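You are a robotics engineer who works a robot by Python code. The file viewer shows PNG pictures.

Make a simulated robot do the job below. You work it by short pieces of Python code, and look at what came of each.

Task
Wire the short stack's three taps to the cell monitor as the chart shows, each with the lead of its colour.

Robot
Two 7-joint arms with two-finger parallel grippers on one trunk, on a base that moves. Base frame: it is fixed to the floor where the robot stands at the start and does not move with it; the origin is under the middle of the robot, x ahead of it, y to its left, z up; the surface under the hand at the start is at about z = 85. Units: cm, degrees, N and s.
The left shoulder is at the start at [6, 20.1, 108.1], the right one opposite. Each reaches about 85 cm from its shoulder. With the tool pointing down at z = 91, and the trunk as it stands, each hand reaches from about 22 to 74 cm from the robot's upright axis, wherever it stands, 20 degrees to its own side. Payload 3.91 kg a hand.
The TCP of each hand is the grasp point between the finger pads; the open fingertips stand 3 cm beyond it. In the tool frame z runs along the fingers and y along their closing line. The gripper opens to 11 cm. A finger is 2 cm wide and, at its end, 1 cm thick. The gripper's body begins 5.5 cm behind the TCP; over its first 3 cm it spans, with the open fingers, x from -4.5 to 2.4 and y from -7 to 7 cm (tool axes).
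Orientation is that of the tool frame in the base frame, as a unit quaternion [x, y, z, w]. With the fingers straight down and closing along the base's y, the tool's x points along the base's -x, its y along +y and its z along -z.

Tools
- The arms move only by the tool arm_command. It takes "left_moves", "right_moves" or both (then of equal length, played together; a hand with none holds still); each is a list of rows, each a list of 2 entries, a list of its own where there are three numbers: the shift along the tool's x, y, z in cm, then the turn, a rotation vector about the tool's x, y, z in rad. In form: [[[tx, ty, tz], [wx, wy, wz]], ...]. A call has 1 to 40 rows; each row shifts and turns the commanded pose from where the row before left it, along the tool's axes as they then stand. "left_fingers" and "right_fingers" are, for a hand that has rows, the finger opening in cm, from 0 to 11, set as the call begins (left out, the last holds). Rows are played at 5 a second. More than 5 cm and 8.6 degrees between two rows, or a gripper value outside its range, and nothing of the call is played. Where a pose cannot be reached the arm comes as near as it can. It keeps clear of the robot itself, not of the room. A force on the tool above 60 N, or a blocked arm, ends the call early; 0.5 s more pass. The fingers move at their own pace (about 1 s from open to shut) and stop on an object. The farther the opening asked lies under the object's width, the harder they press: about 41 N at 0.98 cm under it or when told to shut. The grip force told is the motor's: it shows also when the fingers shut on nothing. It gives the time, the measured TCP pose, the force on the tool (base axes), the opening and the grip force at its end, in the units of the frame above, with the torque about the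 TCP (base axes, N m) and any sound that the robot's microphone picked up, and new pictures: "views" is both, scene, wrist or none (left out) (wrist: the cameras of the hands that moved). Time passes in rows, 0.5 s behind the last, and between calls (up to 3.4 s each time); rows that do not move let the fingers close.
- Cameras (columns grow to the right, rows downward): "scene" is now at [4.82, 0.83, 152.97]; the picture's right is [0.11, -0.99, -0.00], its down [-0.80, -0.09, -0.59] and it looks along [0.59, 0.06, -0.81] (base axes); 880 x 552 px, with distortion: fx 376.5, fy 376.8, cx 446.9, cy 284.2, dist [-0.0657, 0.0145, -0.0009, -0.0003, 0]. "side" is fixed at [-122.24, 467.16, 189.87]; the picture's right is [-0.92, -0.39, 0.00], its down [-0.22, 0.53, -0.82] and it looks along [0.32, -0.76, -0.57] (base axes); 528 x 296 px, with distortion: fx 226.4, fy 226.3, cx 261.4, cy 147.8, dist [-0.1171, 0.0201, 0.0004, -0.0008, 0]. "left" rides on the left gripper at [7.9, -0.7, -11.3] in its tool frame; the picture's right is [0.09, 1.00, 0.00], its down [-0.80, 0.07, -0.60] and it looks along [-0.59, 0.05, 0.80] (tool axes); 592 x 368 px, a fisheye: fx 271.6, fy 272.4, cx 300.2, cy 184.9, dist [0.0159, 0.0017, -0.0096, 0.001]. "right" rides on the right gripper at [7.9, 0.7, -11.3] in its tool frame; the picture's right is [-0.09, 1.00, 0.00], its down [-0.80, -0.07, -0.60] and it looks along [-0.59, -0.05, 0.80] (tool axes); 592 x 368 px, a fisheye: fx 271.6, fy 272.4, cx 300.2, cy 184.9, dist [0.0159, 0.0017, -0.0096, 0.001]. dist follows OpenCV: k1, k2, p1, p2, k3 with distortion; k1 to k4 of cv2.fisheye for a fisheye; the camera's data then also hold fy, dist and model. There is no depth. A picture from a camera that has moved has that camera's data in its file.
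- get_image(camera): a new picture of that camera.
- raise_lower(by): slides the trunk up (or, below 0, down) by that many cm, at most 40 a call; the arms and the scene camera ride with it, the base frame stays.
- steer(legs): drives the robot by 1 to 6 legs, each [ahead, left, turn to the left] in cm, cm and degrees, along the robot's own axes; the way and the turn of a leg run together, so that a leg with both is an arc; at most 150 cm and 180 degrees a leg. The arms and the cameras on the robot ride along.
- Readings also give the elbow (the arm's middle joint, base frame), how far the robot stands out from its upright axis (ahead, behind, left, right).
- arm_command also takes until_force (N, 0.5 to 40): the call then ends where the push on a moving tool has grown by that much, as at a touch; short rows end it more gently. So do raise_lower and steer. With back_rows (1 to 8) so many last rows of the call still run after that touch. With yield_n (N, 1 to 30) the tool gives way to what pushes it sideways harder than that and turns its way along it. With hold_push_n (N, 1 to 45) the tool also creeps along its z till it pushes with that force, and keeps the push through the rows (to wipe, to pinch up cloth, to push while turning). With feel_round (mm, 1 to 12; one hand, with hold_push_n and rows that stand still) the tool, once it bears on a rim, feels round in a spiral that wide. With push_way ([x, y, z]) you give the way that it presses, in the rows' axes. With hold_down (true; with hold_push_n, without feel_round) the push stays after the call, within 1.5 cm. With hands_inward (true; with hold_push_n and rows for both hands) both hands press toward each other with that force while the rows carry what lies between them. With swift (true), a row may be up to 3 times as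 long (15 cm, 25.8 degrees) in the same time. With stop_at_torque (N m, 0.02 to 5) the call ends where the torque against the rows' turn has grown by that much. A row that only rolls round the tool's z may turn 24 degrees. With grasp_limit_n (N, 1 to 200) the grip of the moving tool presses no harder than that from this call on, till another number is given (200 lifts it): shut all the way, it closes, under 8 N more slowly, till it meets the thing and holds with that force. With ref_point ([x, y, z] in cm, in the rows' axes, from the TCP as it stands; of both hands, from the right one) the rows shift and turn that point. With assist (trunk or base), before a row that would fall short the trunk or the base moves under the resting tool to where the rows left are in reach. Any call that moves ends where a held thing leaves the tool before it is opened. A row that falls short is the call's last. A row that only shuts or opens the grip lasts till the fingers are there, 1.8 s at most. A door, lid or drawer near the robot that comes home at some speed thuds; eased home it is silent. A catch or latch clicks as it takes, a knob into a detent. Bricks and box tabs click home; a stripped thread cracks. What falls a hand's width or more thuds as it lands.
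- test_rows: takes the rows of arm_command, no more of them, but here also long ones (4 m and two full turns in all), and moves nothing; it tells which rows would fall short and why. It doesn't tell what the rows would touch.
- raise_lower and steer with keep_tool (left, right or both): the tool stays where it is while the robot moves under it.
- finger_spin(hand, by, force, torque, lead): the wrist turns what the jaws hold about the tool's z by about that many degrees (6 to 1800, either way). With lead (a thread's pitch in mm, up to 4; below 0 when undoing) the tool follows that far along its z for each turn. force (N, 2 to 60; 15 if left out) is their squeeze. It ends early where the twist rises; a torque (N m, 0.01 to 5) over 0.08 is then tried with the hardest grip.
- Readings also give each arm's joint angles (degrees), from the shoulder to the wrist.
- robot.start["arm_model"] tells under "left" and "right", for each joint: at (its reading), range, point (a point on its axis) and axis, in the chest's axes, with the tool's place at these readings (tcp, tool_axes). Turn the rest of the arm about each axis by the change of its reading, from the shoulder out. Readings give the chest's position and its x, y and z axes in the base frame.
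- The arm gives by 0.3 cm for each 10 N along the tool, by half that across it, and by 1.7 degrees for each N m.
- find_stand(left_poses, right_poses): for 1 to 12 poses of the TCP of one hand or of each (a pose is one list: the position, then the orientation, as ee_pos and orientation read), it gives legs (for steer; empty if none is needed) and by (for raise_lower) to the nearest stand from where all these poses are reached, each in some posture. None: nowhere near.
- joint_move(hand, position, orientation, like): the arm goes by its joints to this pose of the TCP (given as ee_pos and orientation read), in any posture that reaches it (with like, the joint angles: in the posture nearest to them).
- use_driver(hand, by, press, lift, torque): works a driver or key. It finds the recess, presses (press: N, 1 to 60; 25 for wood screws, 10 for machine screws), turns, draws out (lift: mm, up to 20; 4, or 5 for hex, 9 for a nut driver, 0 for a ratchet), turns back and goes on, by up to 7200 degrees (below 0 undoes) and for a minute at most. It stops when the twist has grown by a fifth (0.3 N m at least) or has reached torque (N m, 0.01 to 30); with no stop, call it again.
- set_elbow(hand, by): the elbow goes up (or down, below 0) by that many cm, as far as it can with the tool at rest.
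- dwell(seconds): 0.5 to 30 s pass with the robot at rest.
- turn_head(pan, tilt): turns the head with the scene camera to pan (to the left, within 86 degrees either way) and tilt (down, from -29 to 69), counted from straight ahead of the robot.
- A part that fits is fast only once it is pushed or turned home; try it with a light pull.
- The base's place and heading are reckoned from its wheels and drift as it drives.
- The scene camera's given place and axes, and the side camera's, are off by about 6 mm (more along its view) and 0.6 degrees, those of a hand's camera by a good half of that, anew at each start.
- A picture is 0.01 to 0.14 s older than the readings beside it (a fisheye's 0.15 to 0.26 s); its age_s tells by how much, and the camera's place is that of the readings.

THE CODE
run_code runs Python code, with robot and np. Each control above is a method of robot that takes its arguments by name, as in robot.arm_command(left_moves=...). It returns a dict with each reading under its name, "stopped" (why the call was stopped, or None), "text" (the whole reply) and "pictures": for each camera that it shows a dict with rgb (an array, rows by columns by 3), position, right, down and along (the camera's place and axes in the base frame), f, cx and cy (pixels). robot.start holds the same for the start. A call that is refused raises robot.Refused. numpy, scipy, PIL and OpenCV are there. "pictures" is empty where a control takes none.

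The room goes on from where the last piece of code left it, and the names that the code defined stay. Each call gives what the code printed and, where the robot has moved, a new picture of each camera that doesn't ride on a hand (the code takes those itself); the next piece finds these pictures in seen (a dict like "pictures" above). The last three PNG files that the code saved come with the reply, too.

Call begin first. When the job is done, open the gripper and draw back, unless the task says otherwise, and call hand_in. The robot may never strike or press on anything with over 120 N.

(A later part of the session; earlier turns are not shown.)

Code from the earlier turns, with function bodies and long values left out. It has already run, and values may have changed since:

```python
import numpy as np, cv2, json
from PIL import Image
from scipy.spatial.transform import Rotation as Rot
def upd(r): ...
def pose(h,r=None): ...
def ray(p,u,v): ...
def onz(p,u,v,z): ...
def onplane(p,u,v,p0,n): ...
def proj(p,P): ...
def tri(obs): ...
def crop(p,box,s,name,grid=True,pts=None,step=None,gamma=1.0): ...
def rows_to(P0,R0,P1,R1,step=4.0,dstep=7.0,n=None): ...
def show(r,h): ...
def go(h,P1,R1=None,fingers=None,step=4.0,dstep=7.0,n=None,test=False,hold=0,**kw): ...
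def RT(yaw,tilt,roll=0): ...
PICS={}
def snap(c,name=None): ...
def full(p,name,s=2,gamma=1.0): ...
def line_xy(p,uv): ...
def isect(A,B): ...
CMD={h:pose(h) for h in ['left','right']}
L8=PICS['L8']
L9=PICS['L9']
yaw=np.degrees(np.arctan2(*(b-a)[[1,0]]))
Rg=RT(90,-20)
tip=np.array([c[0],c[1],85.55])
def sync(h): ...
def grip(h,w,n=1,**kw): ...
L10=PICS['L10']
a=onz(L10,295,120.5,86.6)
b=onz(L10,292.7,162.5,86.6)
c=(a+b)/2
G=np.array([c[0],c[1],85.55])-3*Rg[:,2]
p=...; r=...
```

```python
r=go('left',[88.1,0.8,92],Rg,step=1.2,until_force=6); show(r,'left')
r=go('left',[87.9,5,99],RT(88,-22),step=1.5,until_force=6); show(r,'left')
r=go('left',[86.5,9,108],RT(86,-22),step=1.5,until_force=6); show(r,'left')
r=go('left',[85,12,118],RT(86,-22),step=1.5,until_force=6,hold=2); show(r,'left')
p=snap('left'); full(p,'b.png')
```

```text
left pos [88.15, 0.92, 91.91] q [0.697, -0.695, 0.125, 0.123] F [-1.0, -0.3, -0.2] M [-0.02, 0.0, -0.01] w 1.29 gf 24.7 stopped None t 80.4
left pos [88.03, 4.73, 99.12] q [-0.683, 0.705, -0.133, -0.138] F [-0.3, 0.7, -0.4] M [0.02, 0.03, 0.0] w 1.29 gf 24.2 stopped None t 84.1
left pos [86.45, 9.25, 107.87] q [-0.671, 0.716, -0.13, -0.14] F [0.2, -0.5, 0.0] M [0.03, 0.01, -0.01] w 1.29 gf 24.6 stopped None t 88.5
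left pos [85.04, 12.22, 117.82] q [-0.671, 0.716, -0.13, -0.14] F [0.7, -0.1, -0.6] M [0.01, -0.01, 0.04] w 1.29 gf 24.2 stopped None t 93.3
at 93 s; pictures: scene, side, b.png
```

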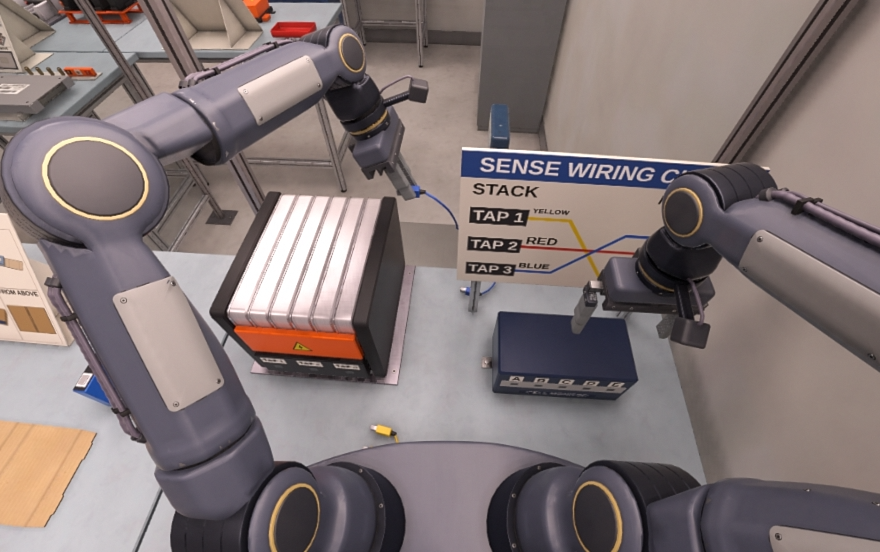

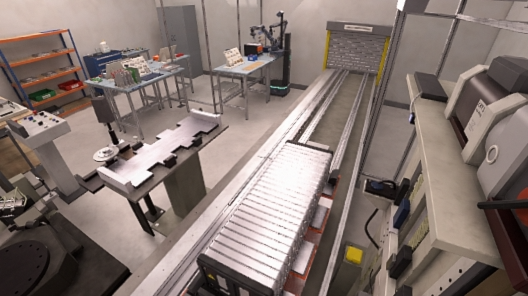

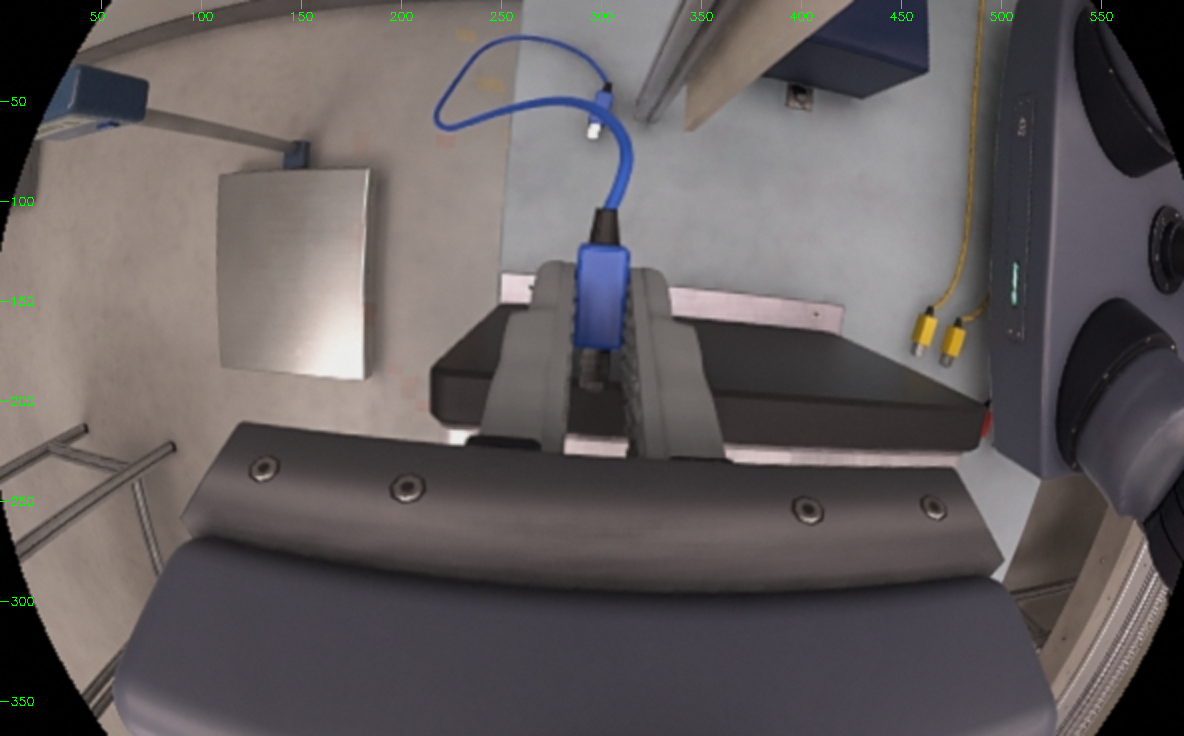

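```python
r=go('left',[82,22,124],RT(86,-15),step=1.5,until_force=5); show(r,'left')
p=snap('left'); full(p,'a.png')
r=go('left',[72,26,126],RT(100,-15),step=1.5,until_force=5,hold=2); show(r,'left')
p=snap('left'); full(p,'b.png')
p=snap('scene'); crop(p,(250,100,650,400),3,'c.png')
```

```text
left pos [81.82, 22.08, 123.82] q [-0.678, 0.723, -0.091, -0.096] F [0.3, -0.3, -0.5] M [0.01, 0.0, -0.03] w 1.29 gf 23.8 stopped None t 98.6
left pos [71.86, 26.01, 125.9] q [0.761, -0.635, 0.1, 0.086] F [0.0, 0.0, 0.7] M [0.05, 0.01, -0.01] w 1.29 gf 24.1 stopped None t 103.8
at 104 s; pictures: scene, side, a.png, b.png, c.png
```

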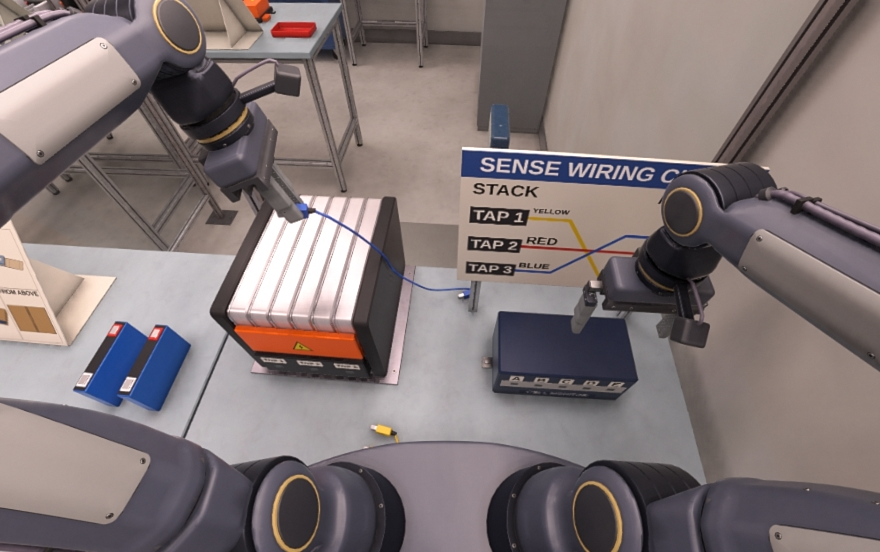

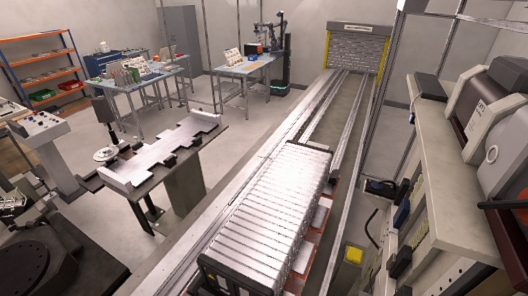

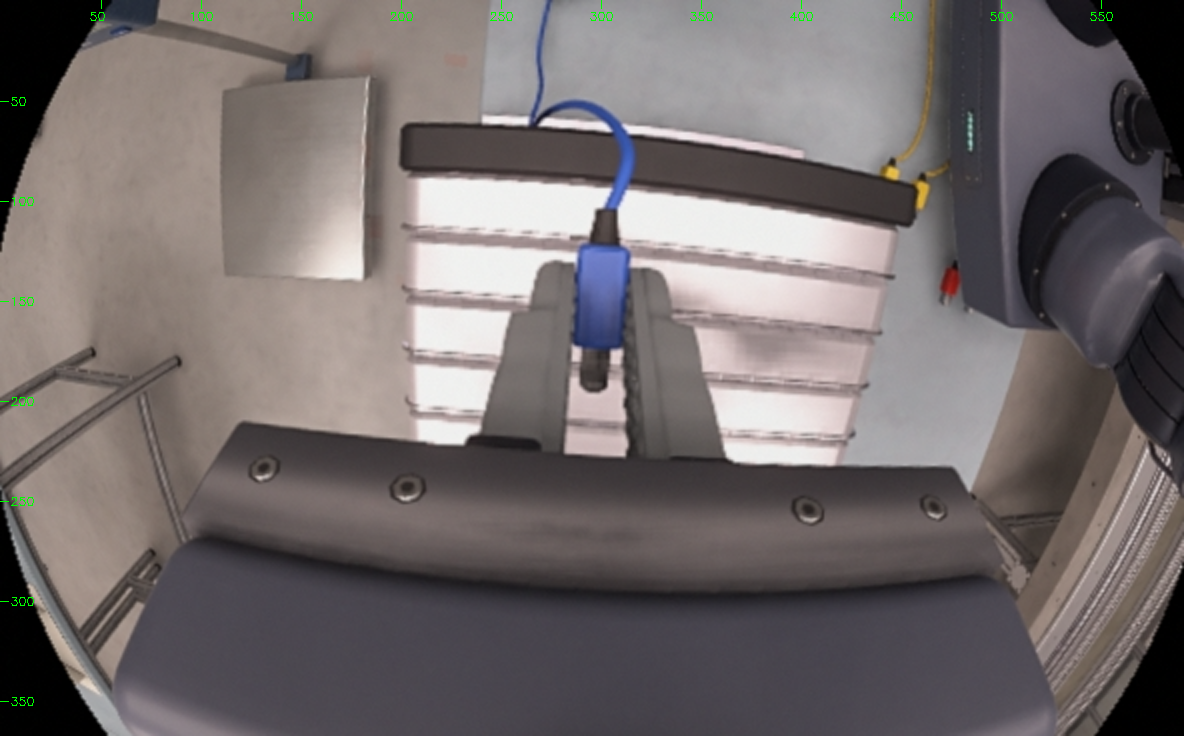

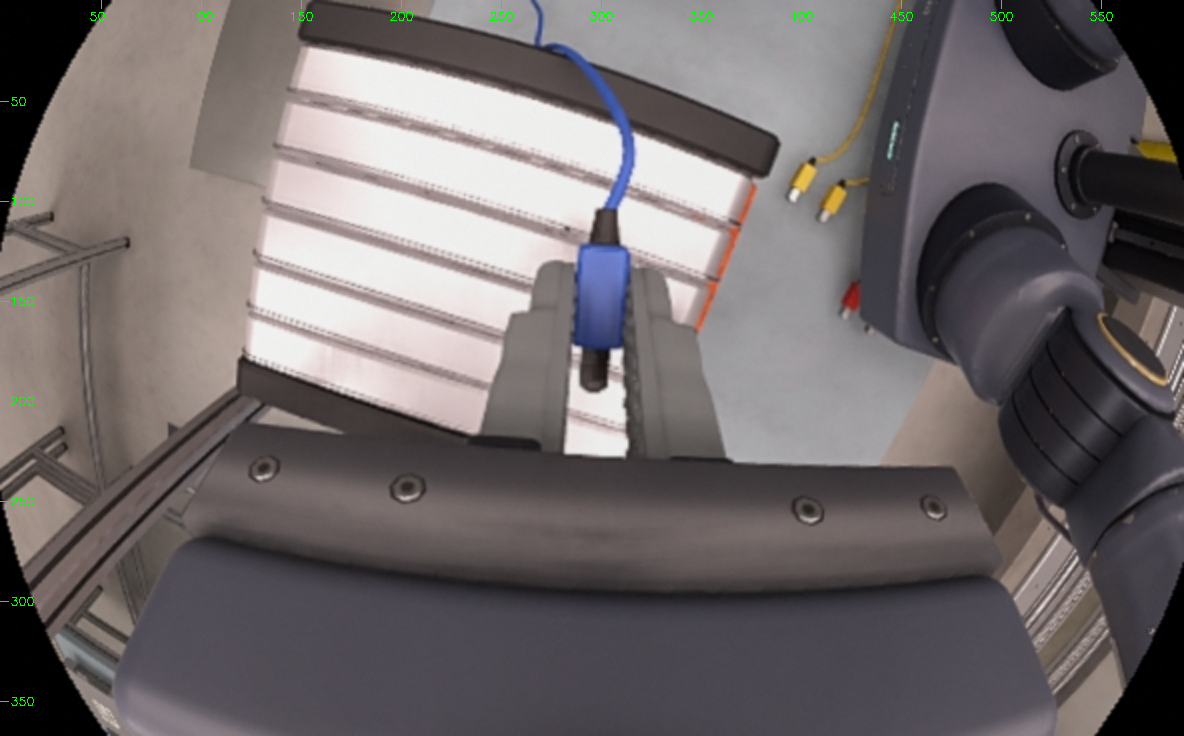

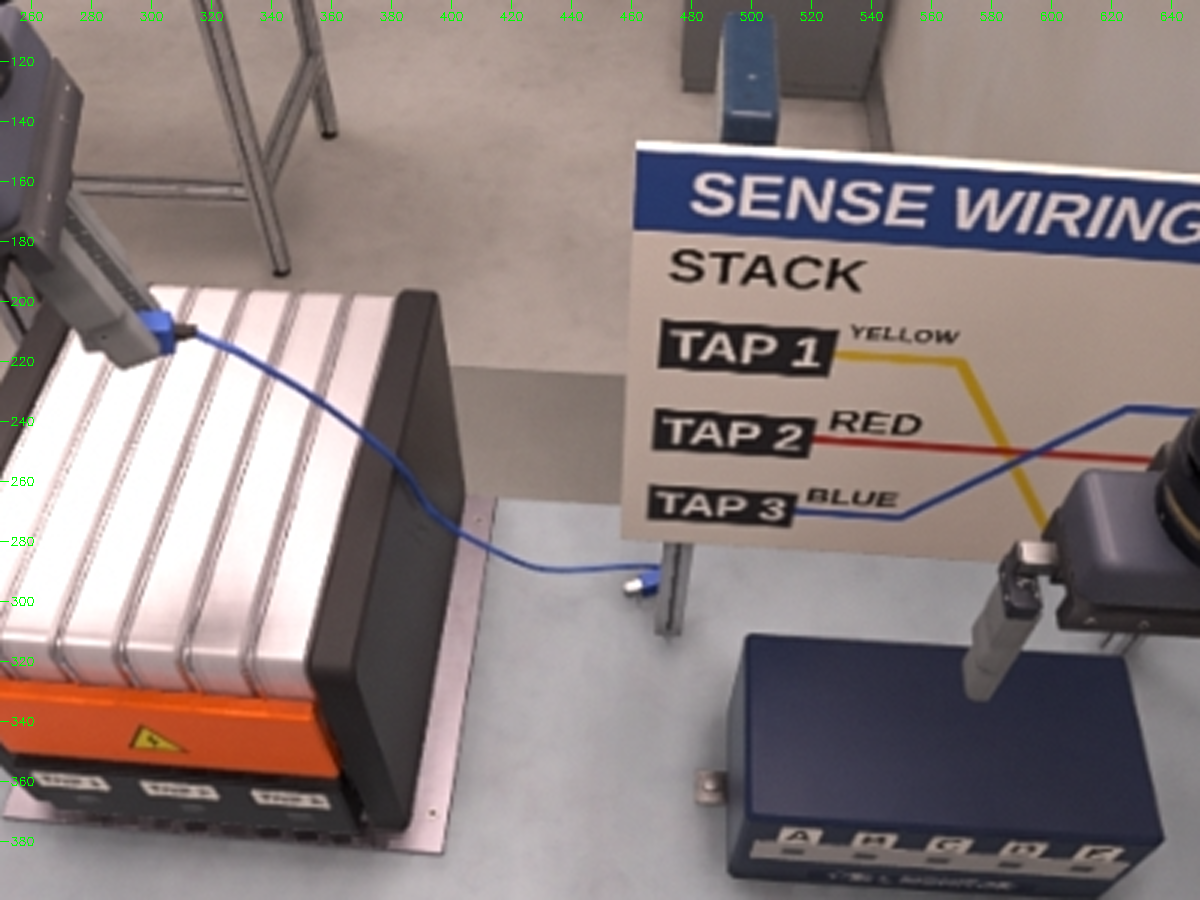

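```python
r=go('left',[70,28,134],RT(100,-10),step=1.5,until_force=4); show(r,'left')
p=snap('scene'); crop(p,(250,100,650,400),2,'a.png')
r=go('left',[60,22,134],RT(100,-5),step=1.5,until_force=4,hold=2); show(r,'left')
p=snap('scene'); crop(p,(250,100,650,400),3,'c.png')
```

```text
left pos [69.92, 28.06, 133.91] q [0.765, -0.638, 0.067, 0.054] F [0.8, 0.4, -0.1] M [-0.01, -0.02, -0.01] w 1.29 gf 23.7 stopped None t 107.6
left pos [59.85, 22.08, 133.76] q [0.766, -0.641, 0.032, 0.03] F [0.3, -0.3, -0.3] M [0.01, -0.04, -0.02] w 1.29 gf 23.9 stopped None t 112.9
at 113 s; pictures: scene, side, a.png, c.png
```

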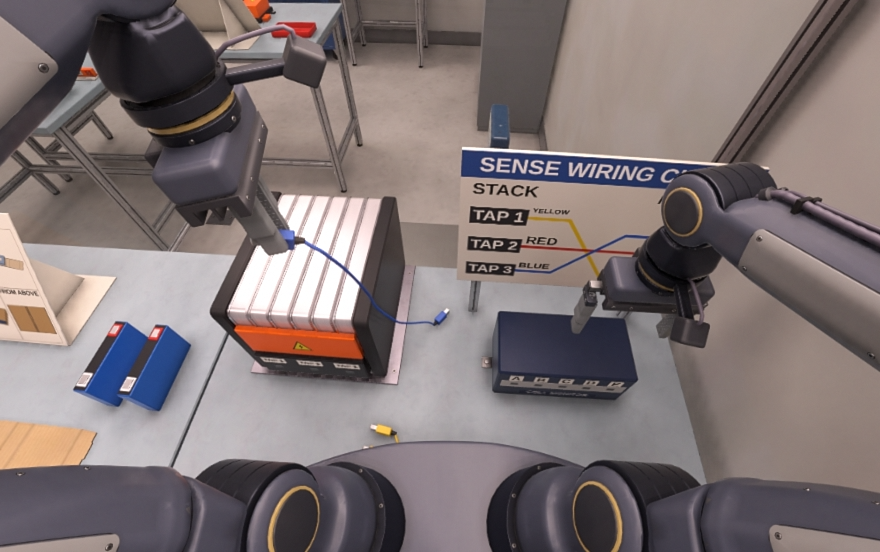

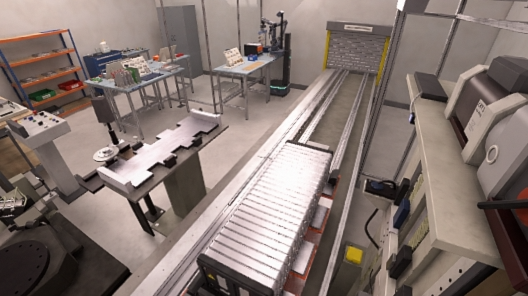

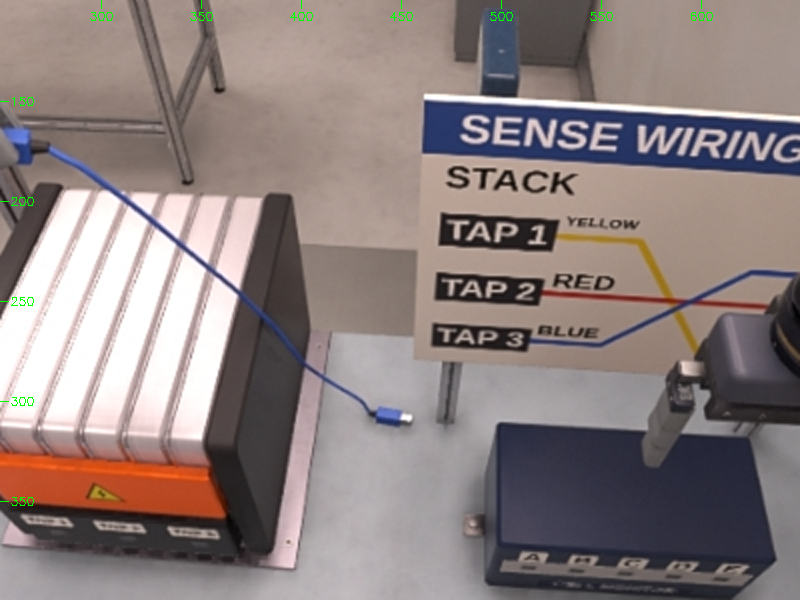

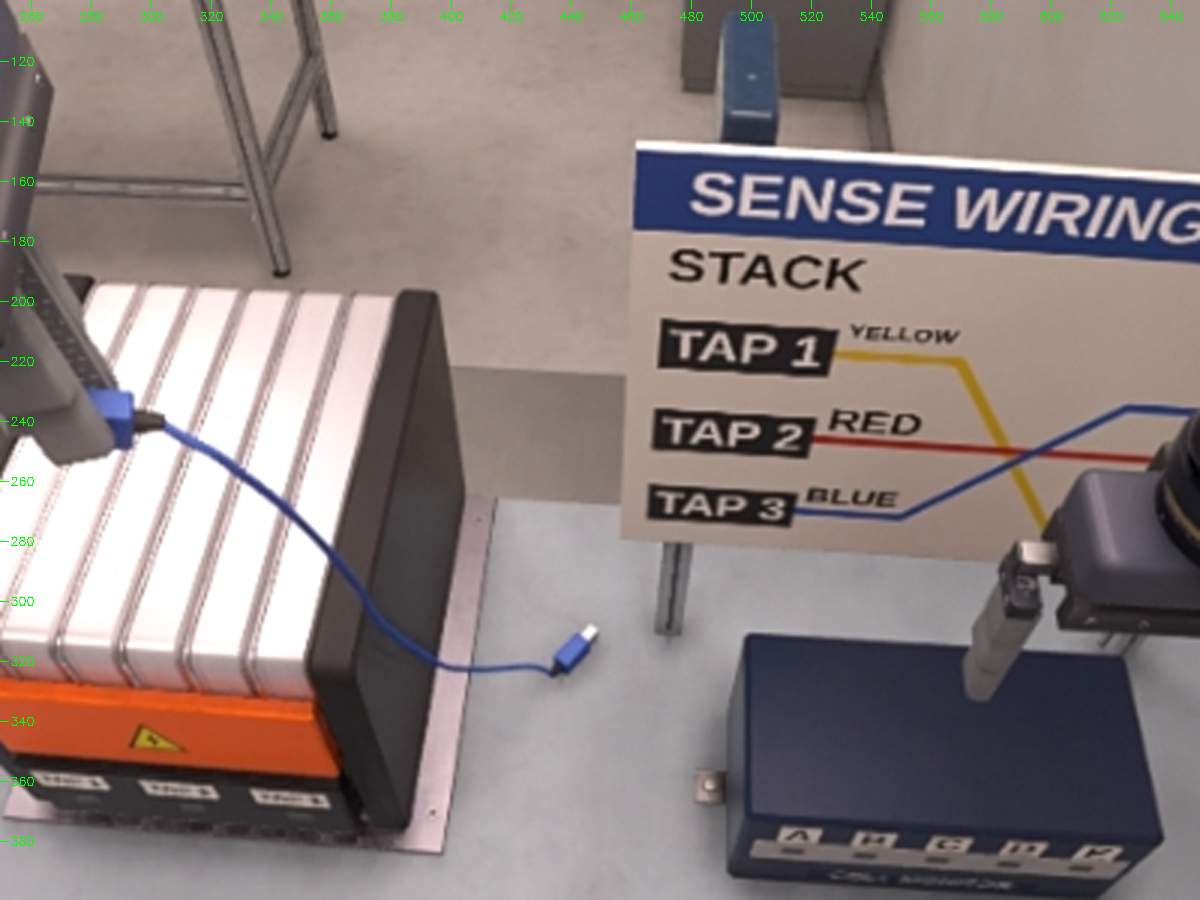

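```python
r=go('left',[60,17,132],RT(100,0),step=1.5); show(r,'left')
r=upd(robot.steer(legs=[[-16,0,0]])); print(r['stopped'],r['robot x, y, heading'],r['chest position'])
sync('left');sync('right')
p=snap('scene'); crop(p,(250,150,650,450),3,'c.png')
```

```text
left pos [59.89, 16.9, 131.91] q [0.767, -0.642, 0.001, 0.0] F [0.5, 0.5, -0.4] M [0.02, 0.03, -0.02] w 1.29 gf 24.5 stopped None t 114.2
None [15.03, 4.89, 0.2] [15.34, 5.03, 114.34]
at 116 s; pictures: scene, side, c.png
```

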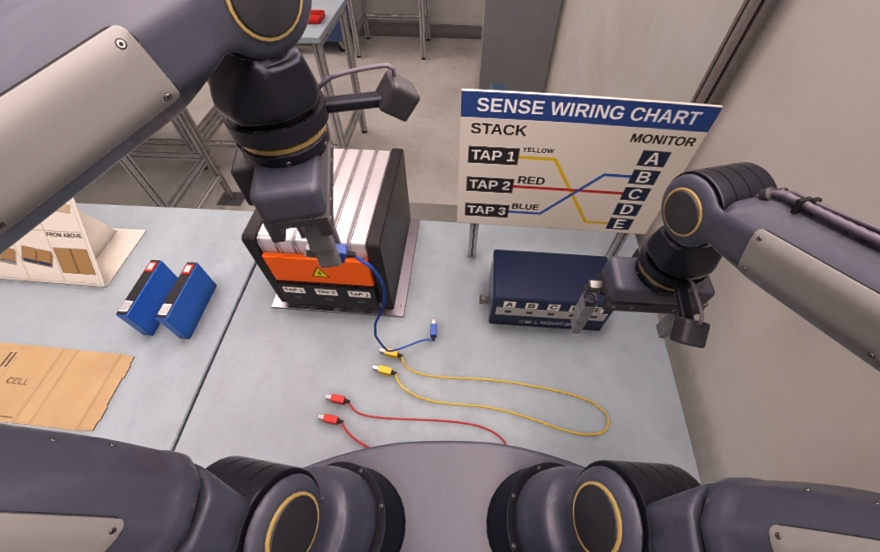

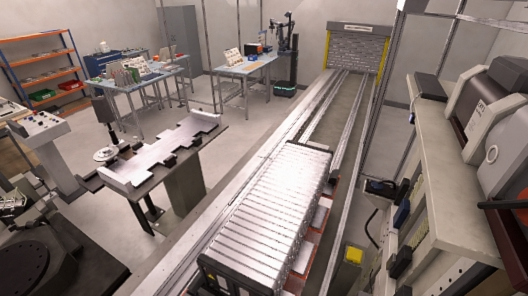

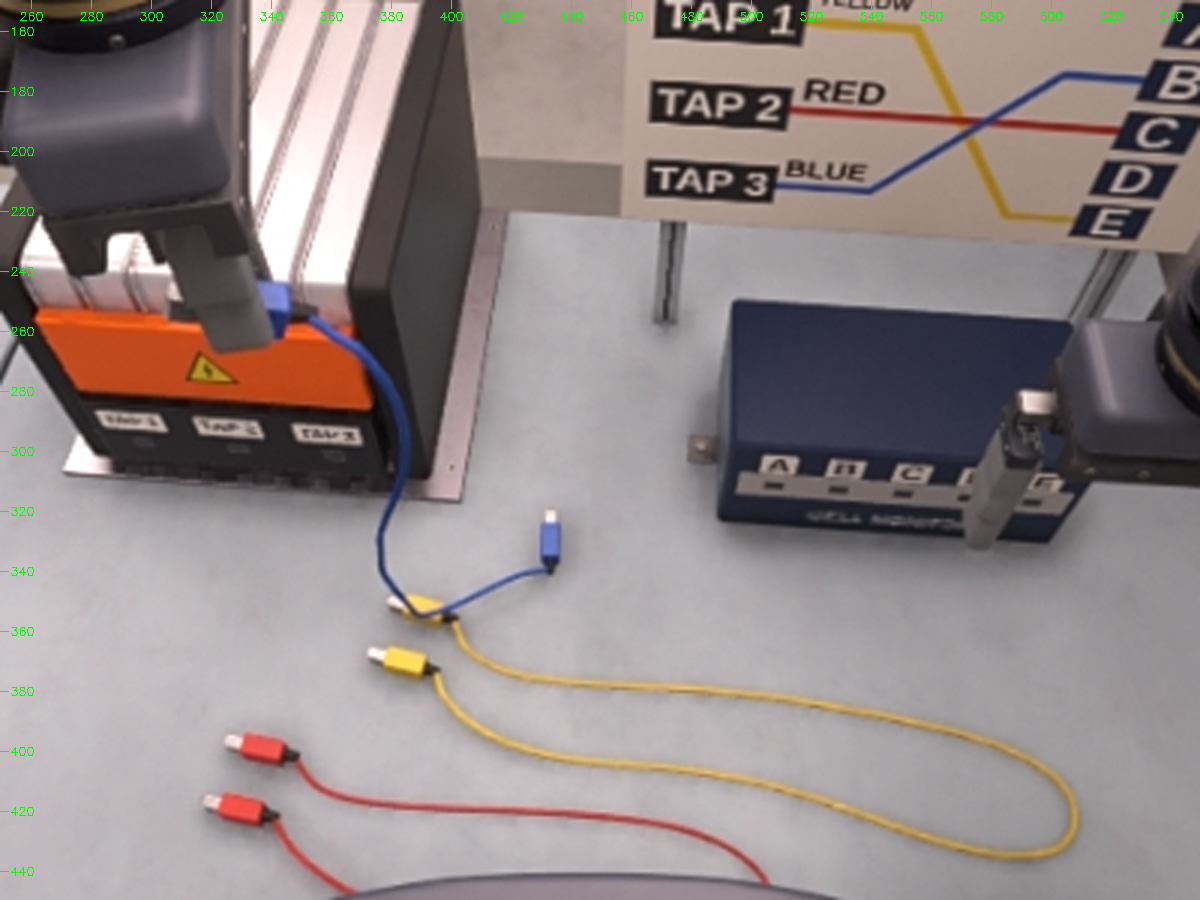

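```python
r=go('left',[50,24,124],RT(90,0),step=2); show(r,'left')
r=upd(robot.steer(legs=[[-13,0,0]],keep_tool='left')); print(r['stopped'],r['robot x, y, heading'],r['chest position'])
sync('left');sync('right')
r=go('left',[51,33,108],RT(45,-10),step=2); show(r,'left')
r=go('left',[51,38,96],RT(10,-20),step=2,hold=2); show(r,'left'); print(r['left_joint angles'],r['left_elbow'])
p=snap('scene'); crop(p,(200,150,600,450),3,'c.png')
p=snap('left'); full(p,'a.png')
```

```text
left pos [49.89, 23.8, 124.27] q [0.708, -0.707, 0.0, -0.001] F [0.2, -0.6, -0.4] M [-0.01, -0.02, -0.02] w 1.29 gf 24.2 stopped None t 118.9
None [2.79, 5.15, 0.1] [2.9, 4.95, 114.25]
left pos [50.89, 33.24, 107.98] q [-0.383, 0.919, -0.031, -0.081] F [-0.4, 0.1, -0.5] M [-0.01, 0.0, -0.02] w 1.29 gf 23.7 stopped None t 124.8
left pos [50.79, 38.22, 96.02] q [-0.085, 0.981, -0.014, -0.173] F [0.7, 0.0, 0.0] M [-0.03, 0.0, 0.01] w 1.29 gf 23.8 stopped None t 126.7
[26.9, 48.7, 20.9, 76.6, -35.5, 78.3, 16.9] [31.16, 43.71, 131.09]
at 127 s; pictures: scene, side, c.png, a.png
```

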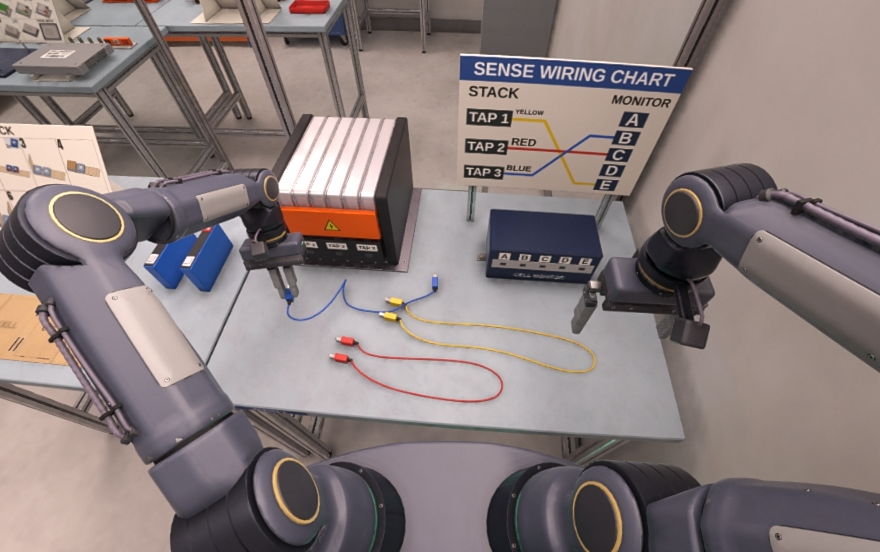

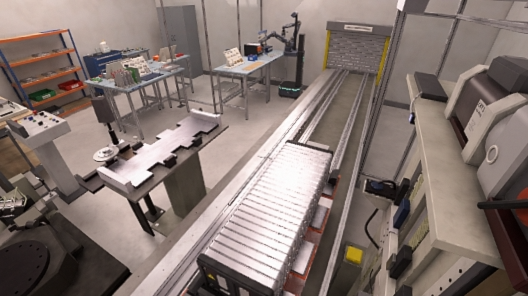

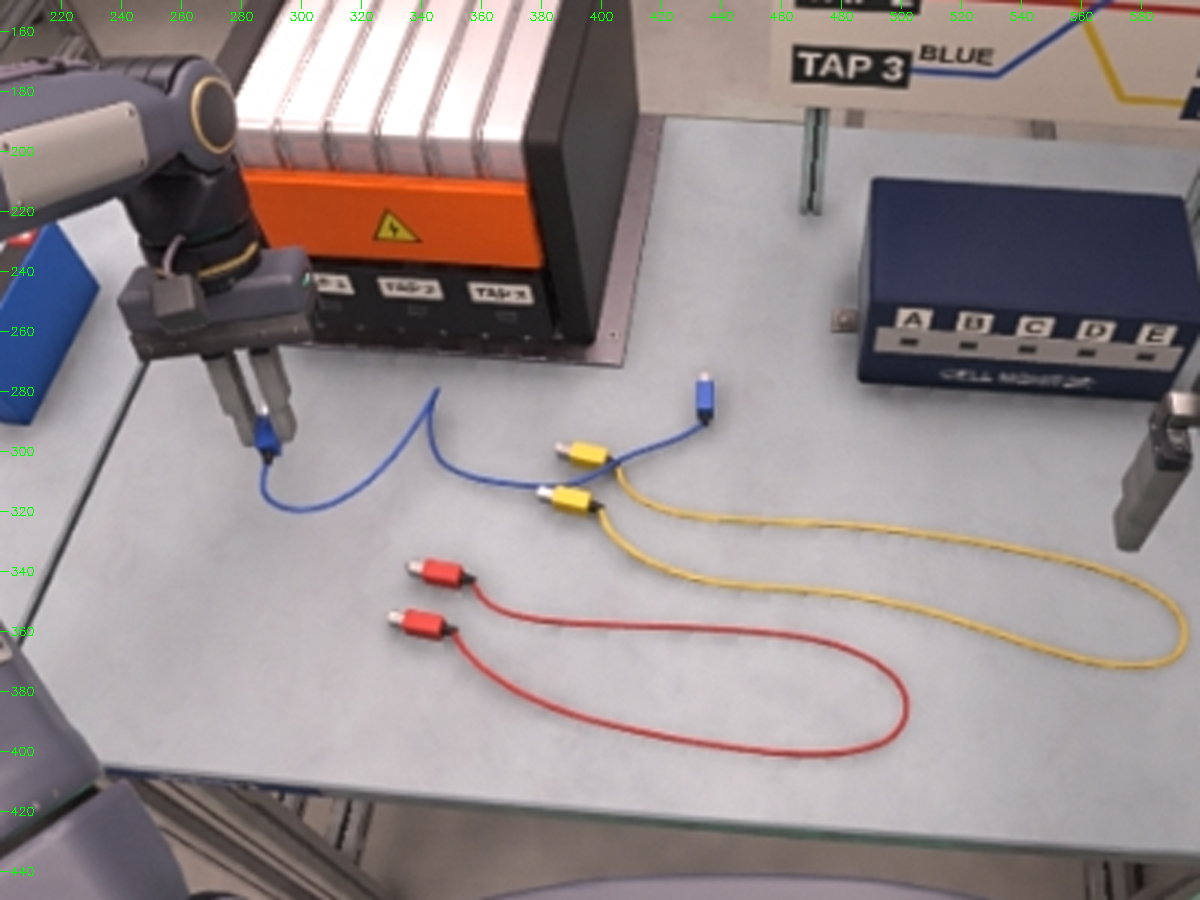

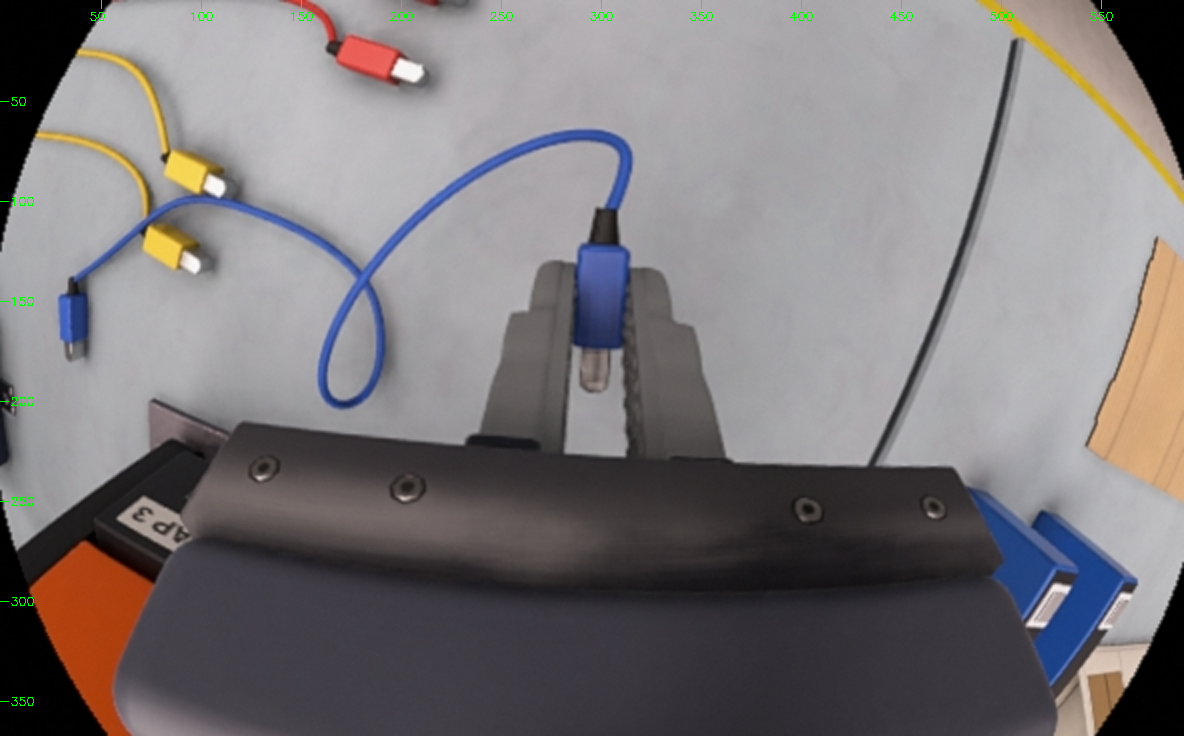

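```python
r=go('left',[47,42,92],RT(-4,-20),step=1.5); show(r,'left')
sync('left')
r=go('left',[45.5,39,89.2],RT(-4,-20),step=1.0); sync('left')
r=go('left',[45.5,39,88.45],RT(-4,-20),step=0.25,until_force=3); show(r,'left')
r=grip('left',3.2,n=3)
r=go('left',pose('left')[0]+[0,0,3.5],step=1.2)
r=go('left',[46.5,39,92.5],RT(-4,0),hold=2); show(r,'left')
p=snap('left','L11'); full(p,'a.png')
```

```text
left pos [46.74, 42.17, 92.0] q [0.035, 0.985, 0.006, -0.171] F [0.7, 0.6, -0.7] M [0.02, 0.0, 0.01] w 1.29 gf 23.7 stopped None t 128.2
left pos [45.55, 39.01, 88.48] q [0.034, 0.984, 0.006, -0.173] F [-0.8, -0.3, -0.1] M [-0.01, 0.01, -0.02] w 1.29 gf 24.4 stopped None t 131.0
left pos [46.5, 39.0, 92.52] q [0.033, 0.999, -0.001, 0.001] F [-0.1, -0.3, -0.4] M [-0.03, 0.01, -0.01] w 3.2 gf 0.0 stopped None t 134.4
at 134 s; pictures: scene, side, a.png
```

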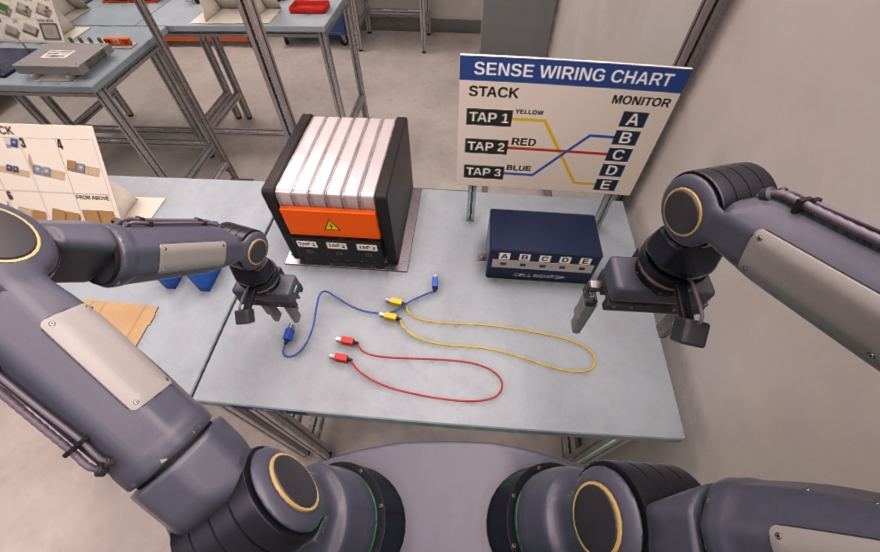

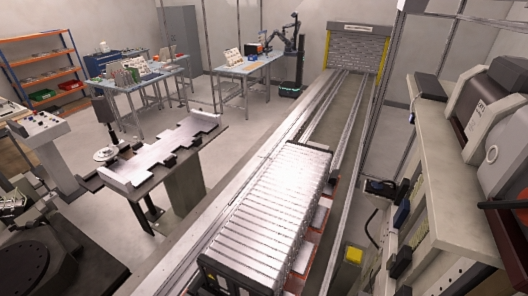

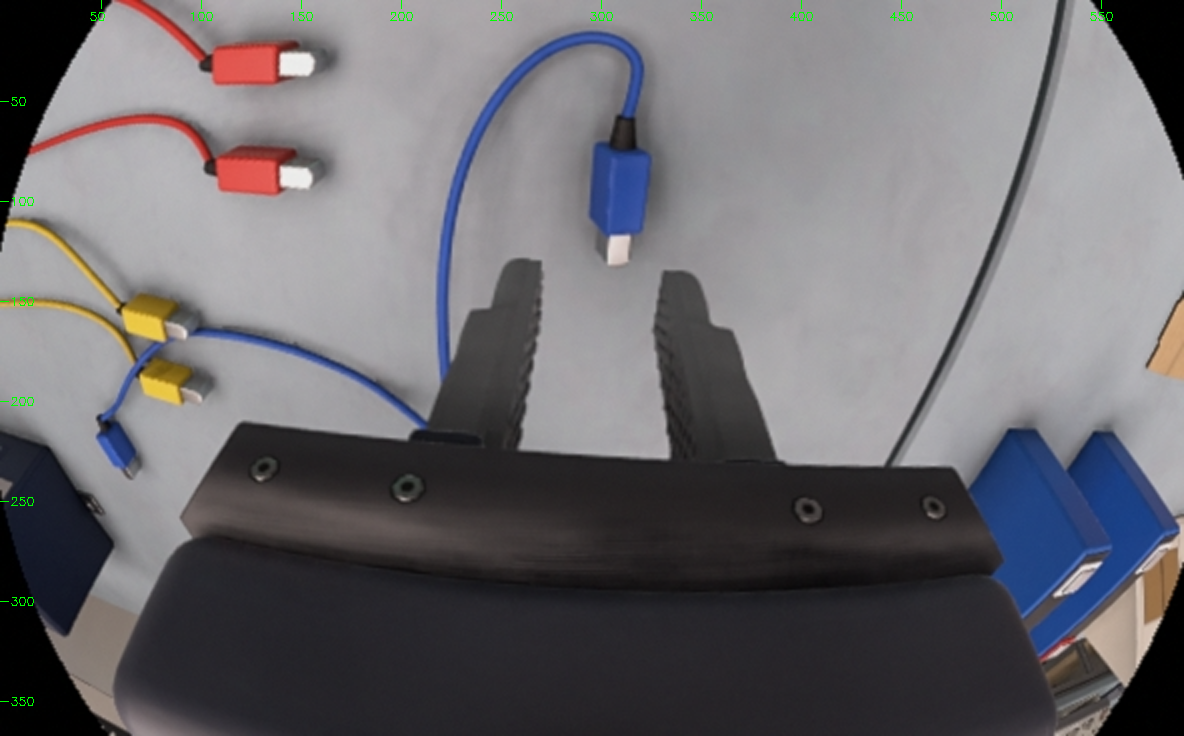

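```python
from scipy.optimize import least_squares, minimize
import itertools
# plug frame: x along the nose, y the wide way (1.6), z the thin way (1.4); origin body centre. roll 0 = flat (as the socket wants)
BODY=np.array(list(itertools.product([-1.4,1.4],[-.8,.8],[-.7,.7])))
SHELL=np.array(list(itertools.product([1.4,2.6],[-.6,.6],[-.4,.4])))
EDG=[(i,j) for i in range(8) for j in range(i) if bin(i^j).count('1')==1]
def Rplug(yaw,pitch,roll): return Rot.from_euler('ZYX',[yaw,pitch,roll],degrees=True).as_matrix()
def overlay(p,C,Rp,name,s=10,m=28,extra=None,gamma=1.0):
    b=proj(p,C+BODY@Rp.T); sh=proj(p,C+SHELL@Rp.T)
    al=np.vstack([b,sh]); x0,y0=np.maximum(al.min(0)-m,0).astype(int); x1,y1=(al.max(0)+m).astype(int)
    crop(p,(x0,y0,min(x1,592),min(y1,368)),s,name,gamma=gamma); im=np.array(Image.open(name))
    f=lambda q:tuple(np.round((q-[x0,y0]+.5)*s).astype(int).tolist())
    for i,j in EDG:
        cv2.line(im,f(b[i]),f(b[j]),(0,255,0),1); cv2.line(im,f(sh[i]),f(sh[j]),(255,0,255),1)
    if extra is not None:
        for q in extra: cv2.drawMarker(im,f(q),(255,255,0),cv2.MARKER_CROSS,9,1)
    Image.fromarray(im).save(name)
L11=PICS['L11']
crop(L11,(275,45,345,145),10,'a.png')
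print(onz(L11,311,73,86.0),onz(L11,308,115,86.0))
P0,R0=L11['pose']
for q in [(1,1.6,3),(1,-1.6,3),(-1,1.6,3),(-1,-1.6,3)]: print(q,proj(L11,P0+R0@np.array(q)))
crop(L11,(240,120,360,180),10,'b.png')
```

```text
[42.61 39.56 86.  ] [45.62 39.47 86.  ]
(1, 1.6, 3) [[329.6  137.93]]
(1, -1.6, 3) [[274.9  133.51]]
(-1, 1.6, 3) [[324.97 166.6 ]]
(-1, -1.6, 3) [[273.63 162.73]]
at 134 s; pictures: a.png, b.png
```

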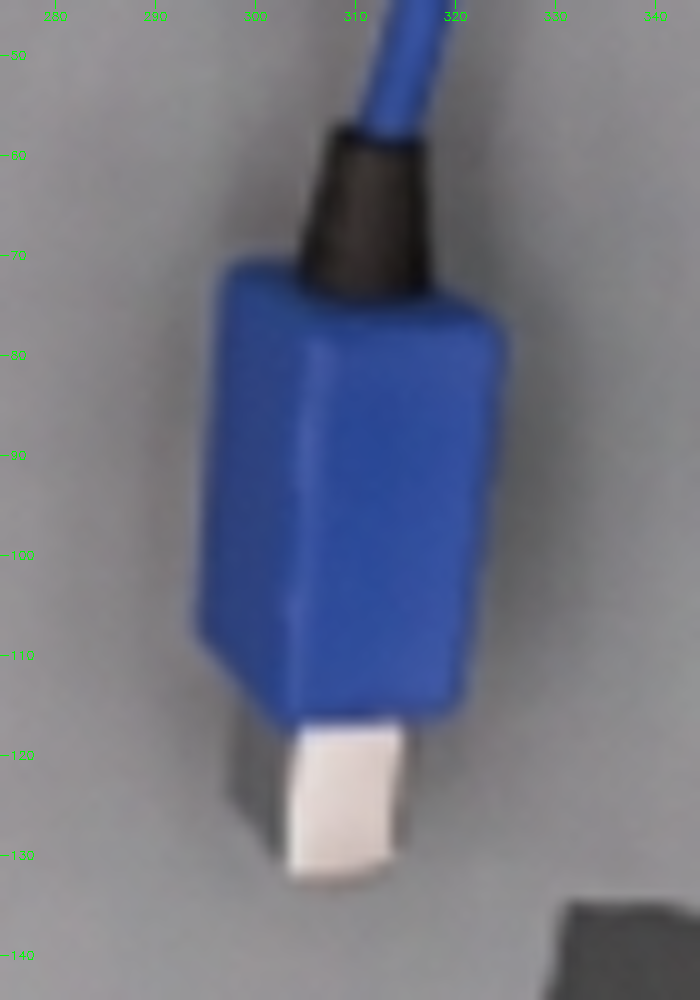

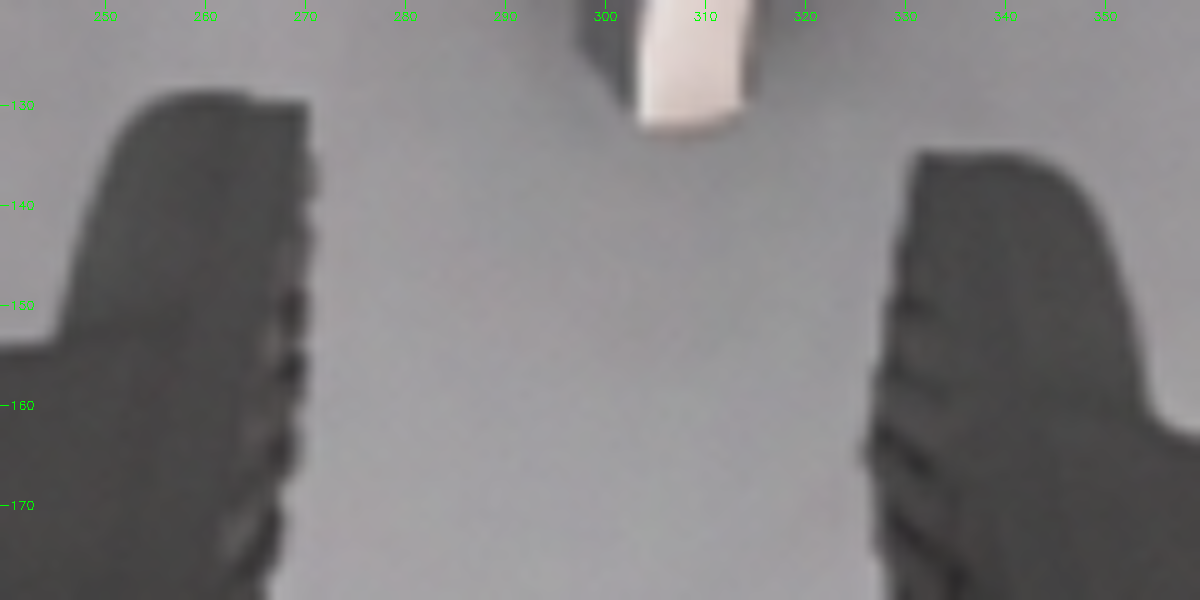

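```python
sync('left')
Rv=RT(-2,0)
r=go('left',[44.2,37.8+3.5,91.5],Rv,fingers=7,step=1.5,hold=3); sync('left')
r=go('left',[44.2,37.8+3.5,89.5],Rv,step=0.6,hold=1,until_force=4); show(r,'left')
p=snap('left'); crop(p,(180,60,420,220),4,'a.png')
r=go('left',[44.2,40.4+3.5,89.55],Rv,step=0.2,hold=2,until_force=5); show(r,'left')
p=snap('left'); crop(p,(180,60,420,220),4,'b.png')
r=go('left',[44.2,40.4+3.5,92],Rv,step=0.6)
r=go('left',[45,40.5,92],Rv,step=1,hold=2)
p=snap('left','L12'); crop(p,(180,30,420,190),5,'c.png')
```

```text
left pos [44.24, 41.44, 89.59] q [0.017, 1.0, 0.001, 0.0] F [0.1, -0.1, 0.2] M [0.0, 0.0, 0.01] w 7.0 gf 0.1 stopped None t 137.1
left pos [44.18, 44.0, 89.66] q [0.017, 1.0, 0.001, 0.0] F [1.1, 0.1, 0.4] M [0.01, 0.02, 0.0] w 7.0 gf 0.1 stopped None t 140.4
at 143 s; pictures: scene, side, a.png, b.png, c.png
```

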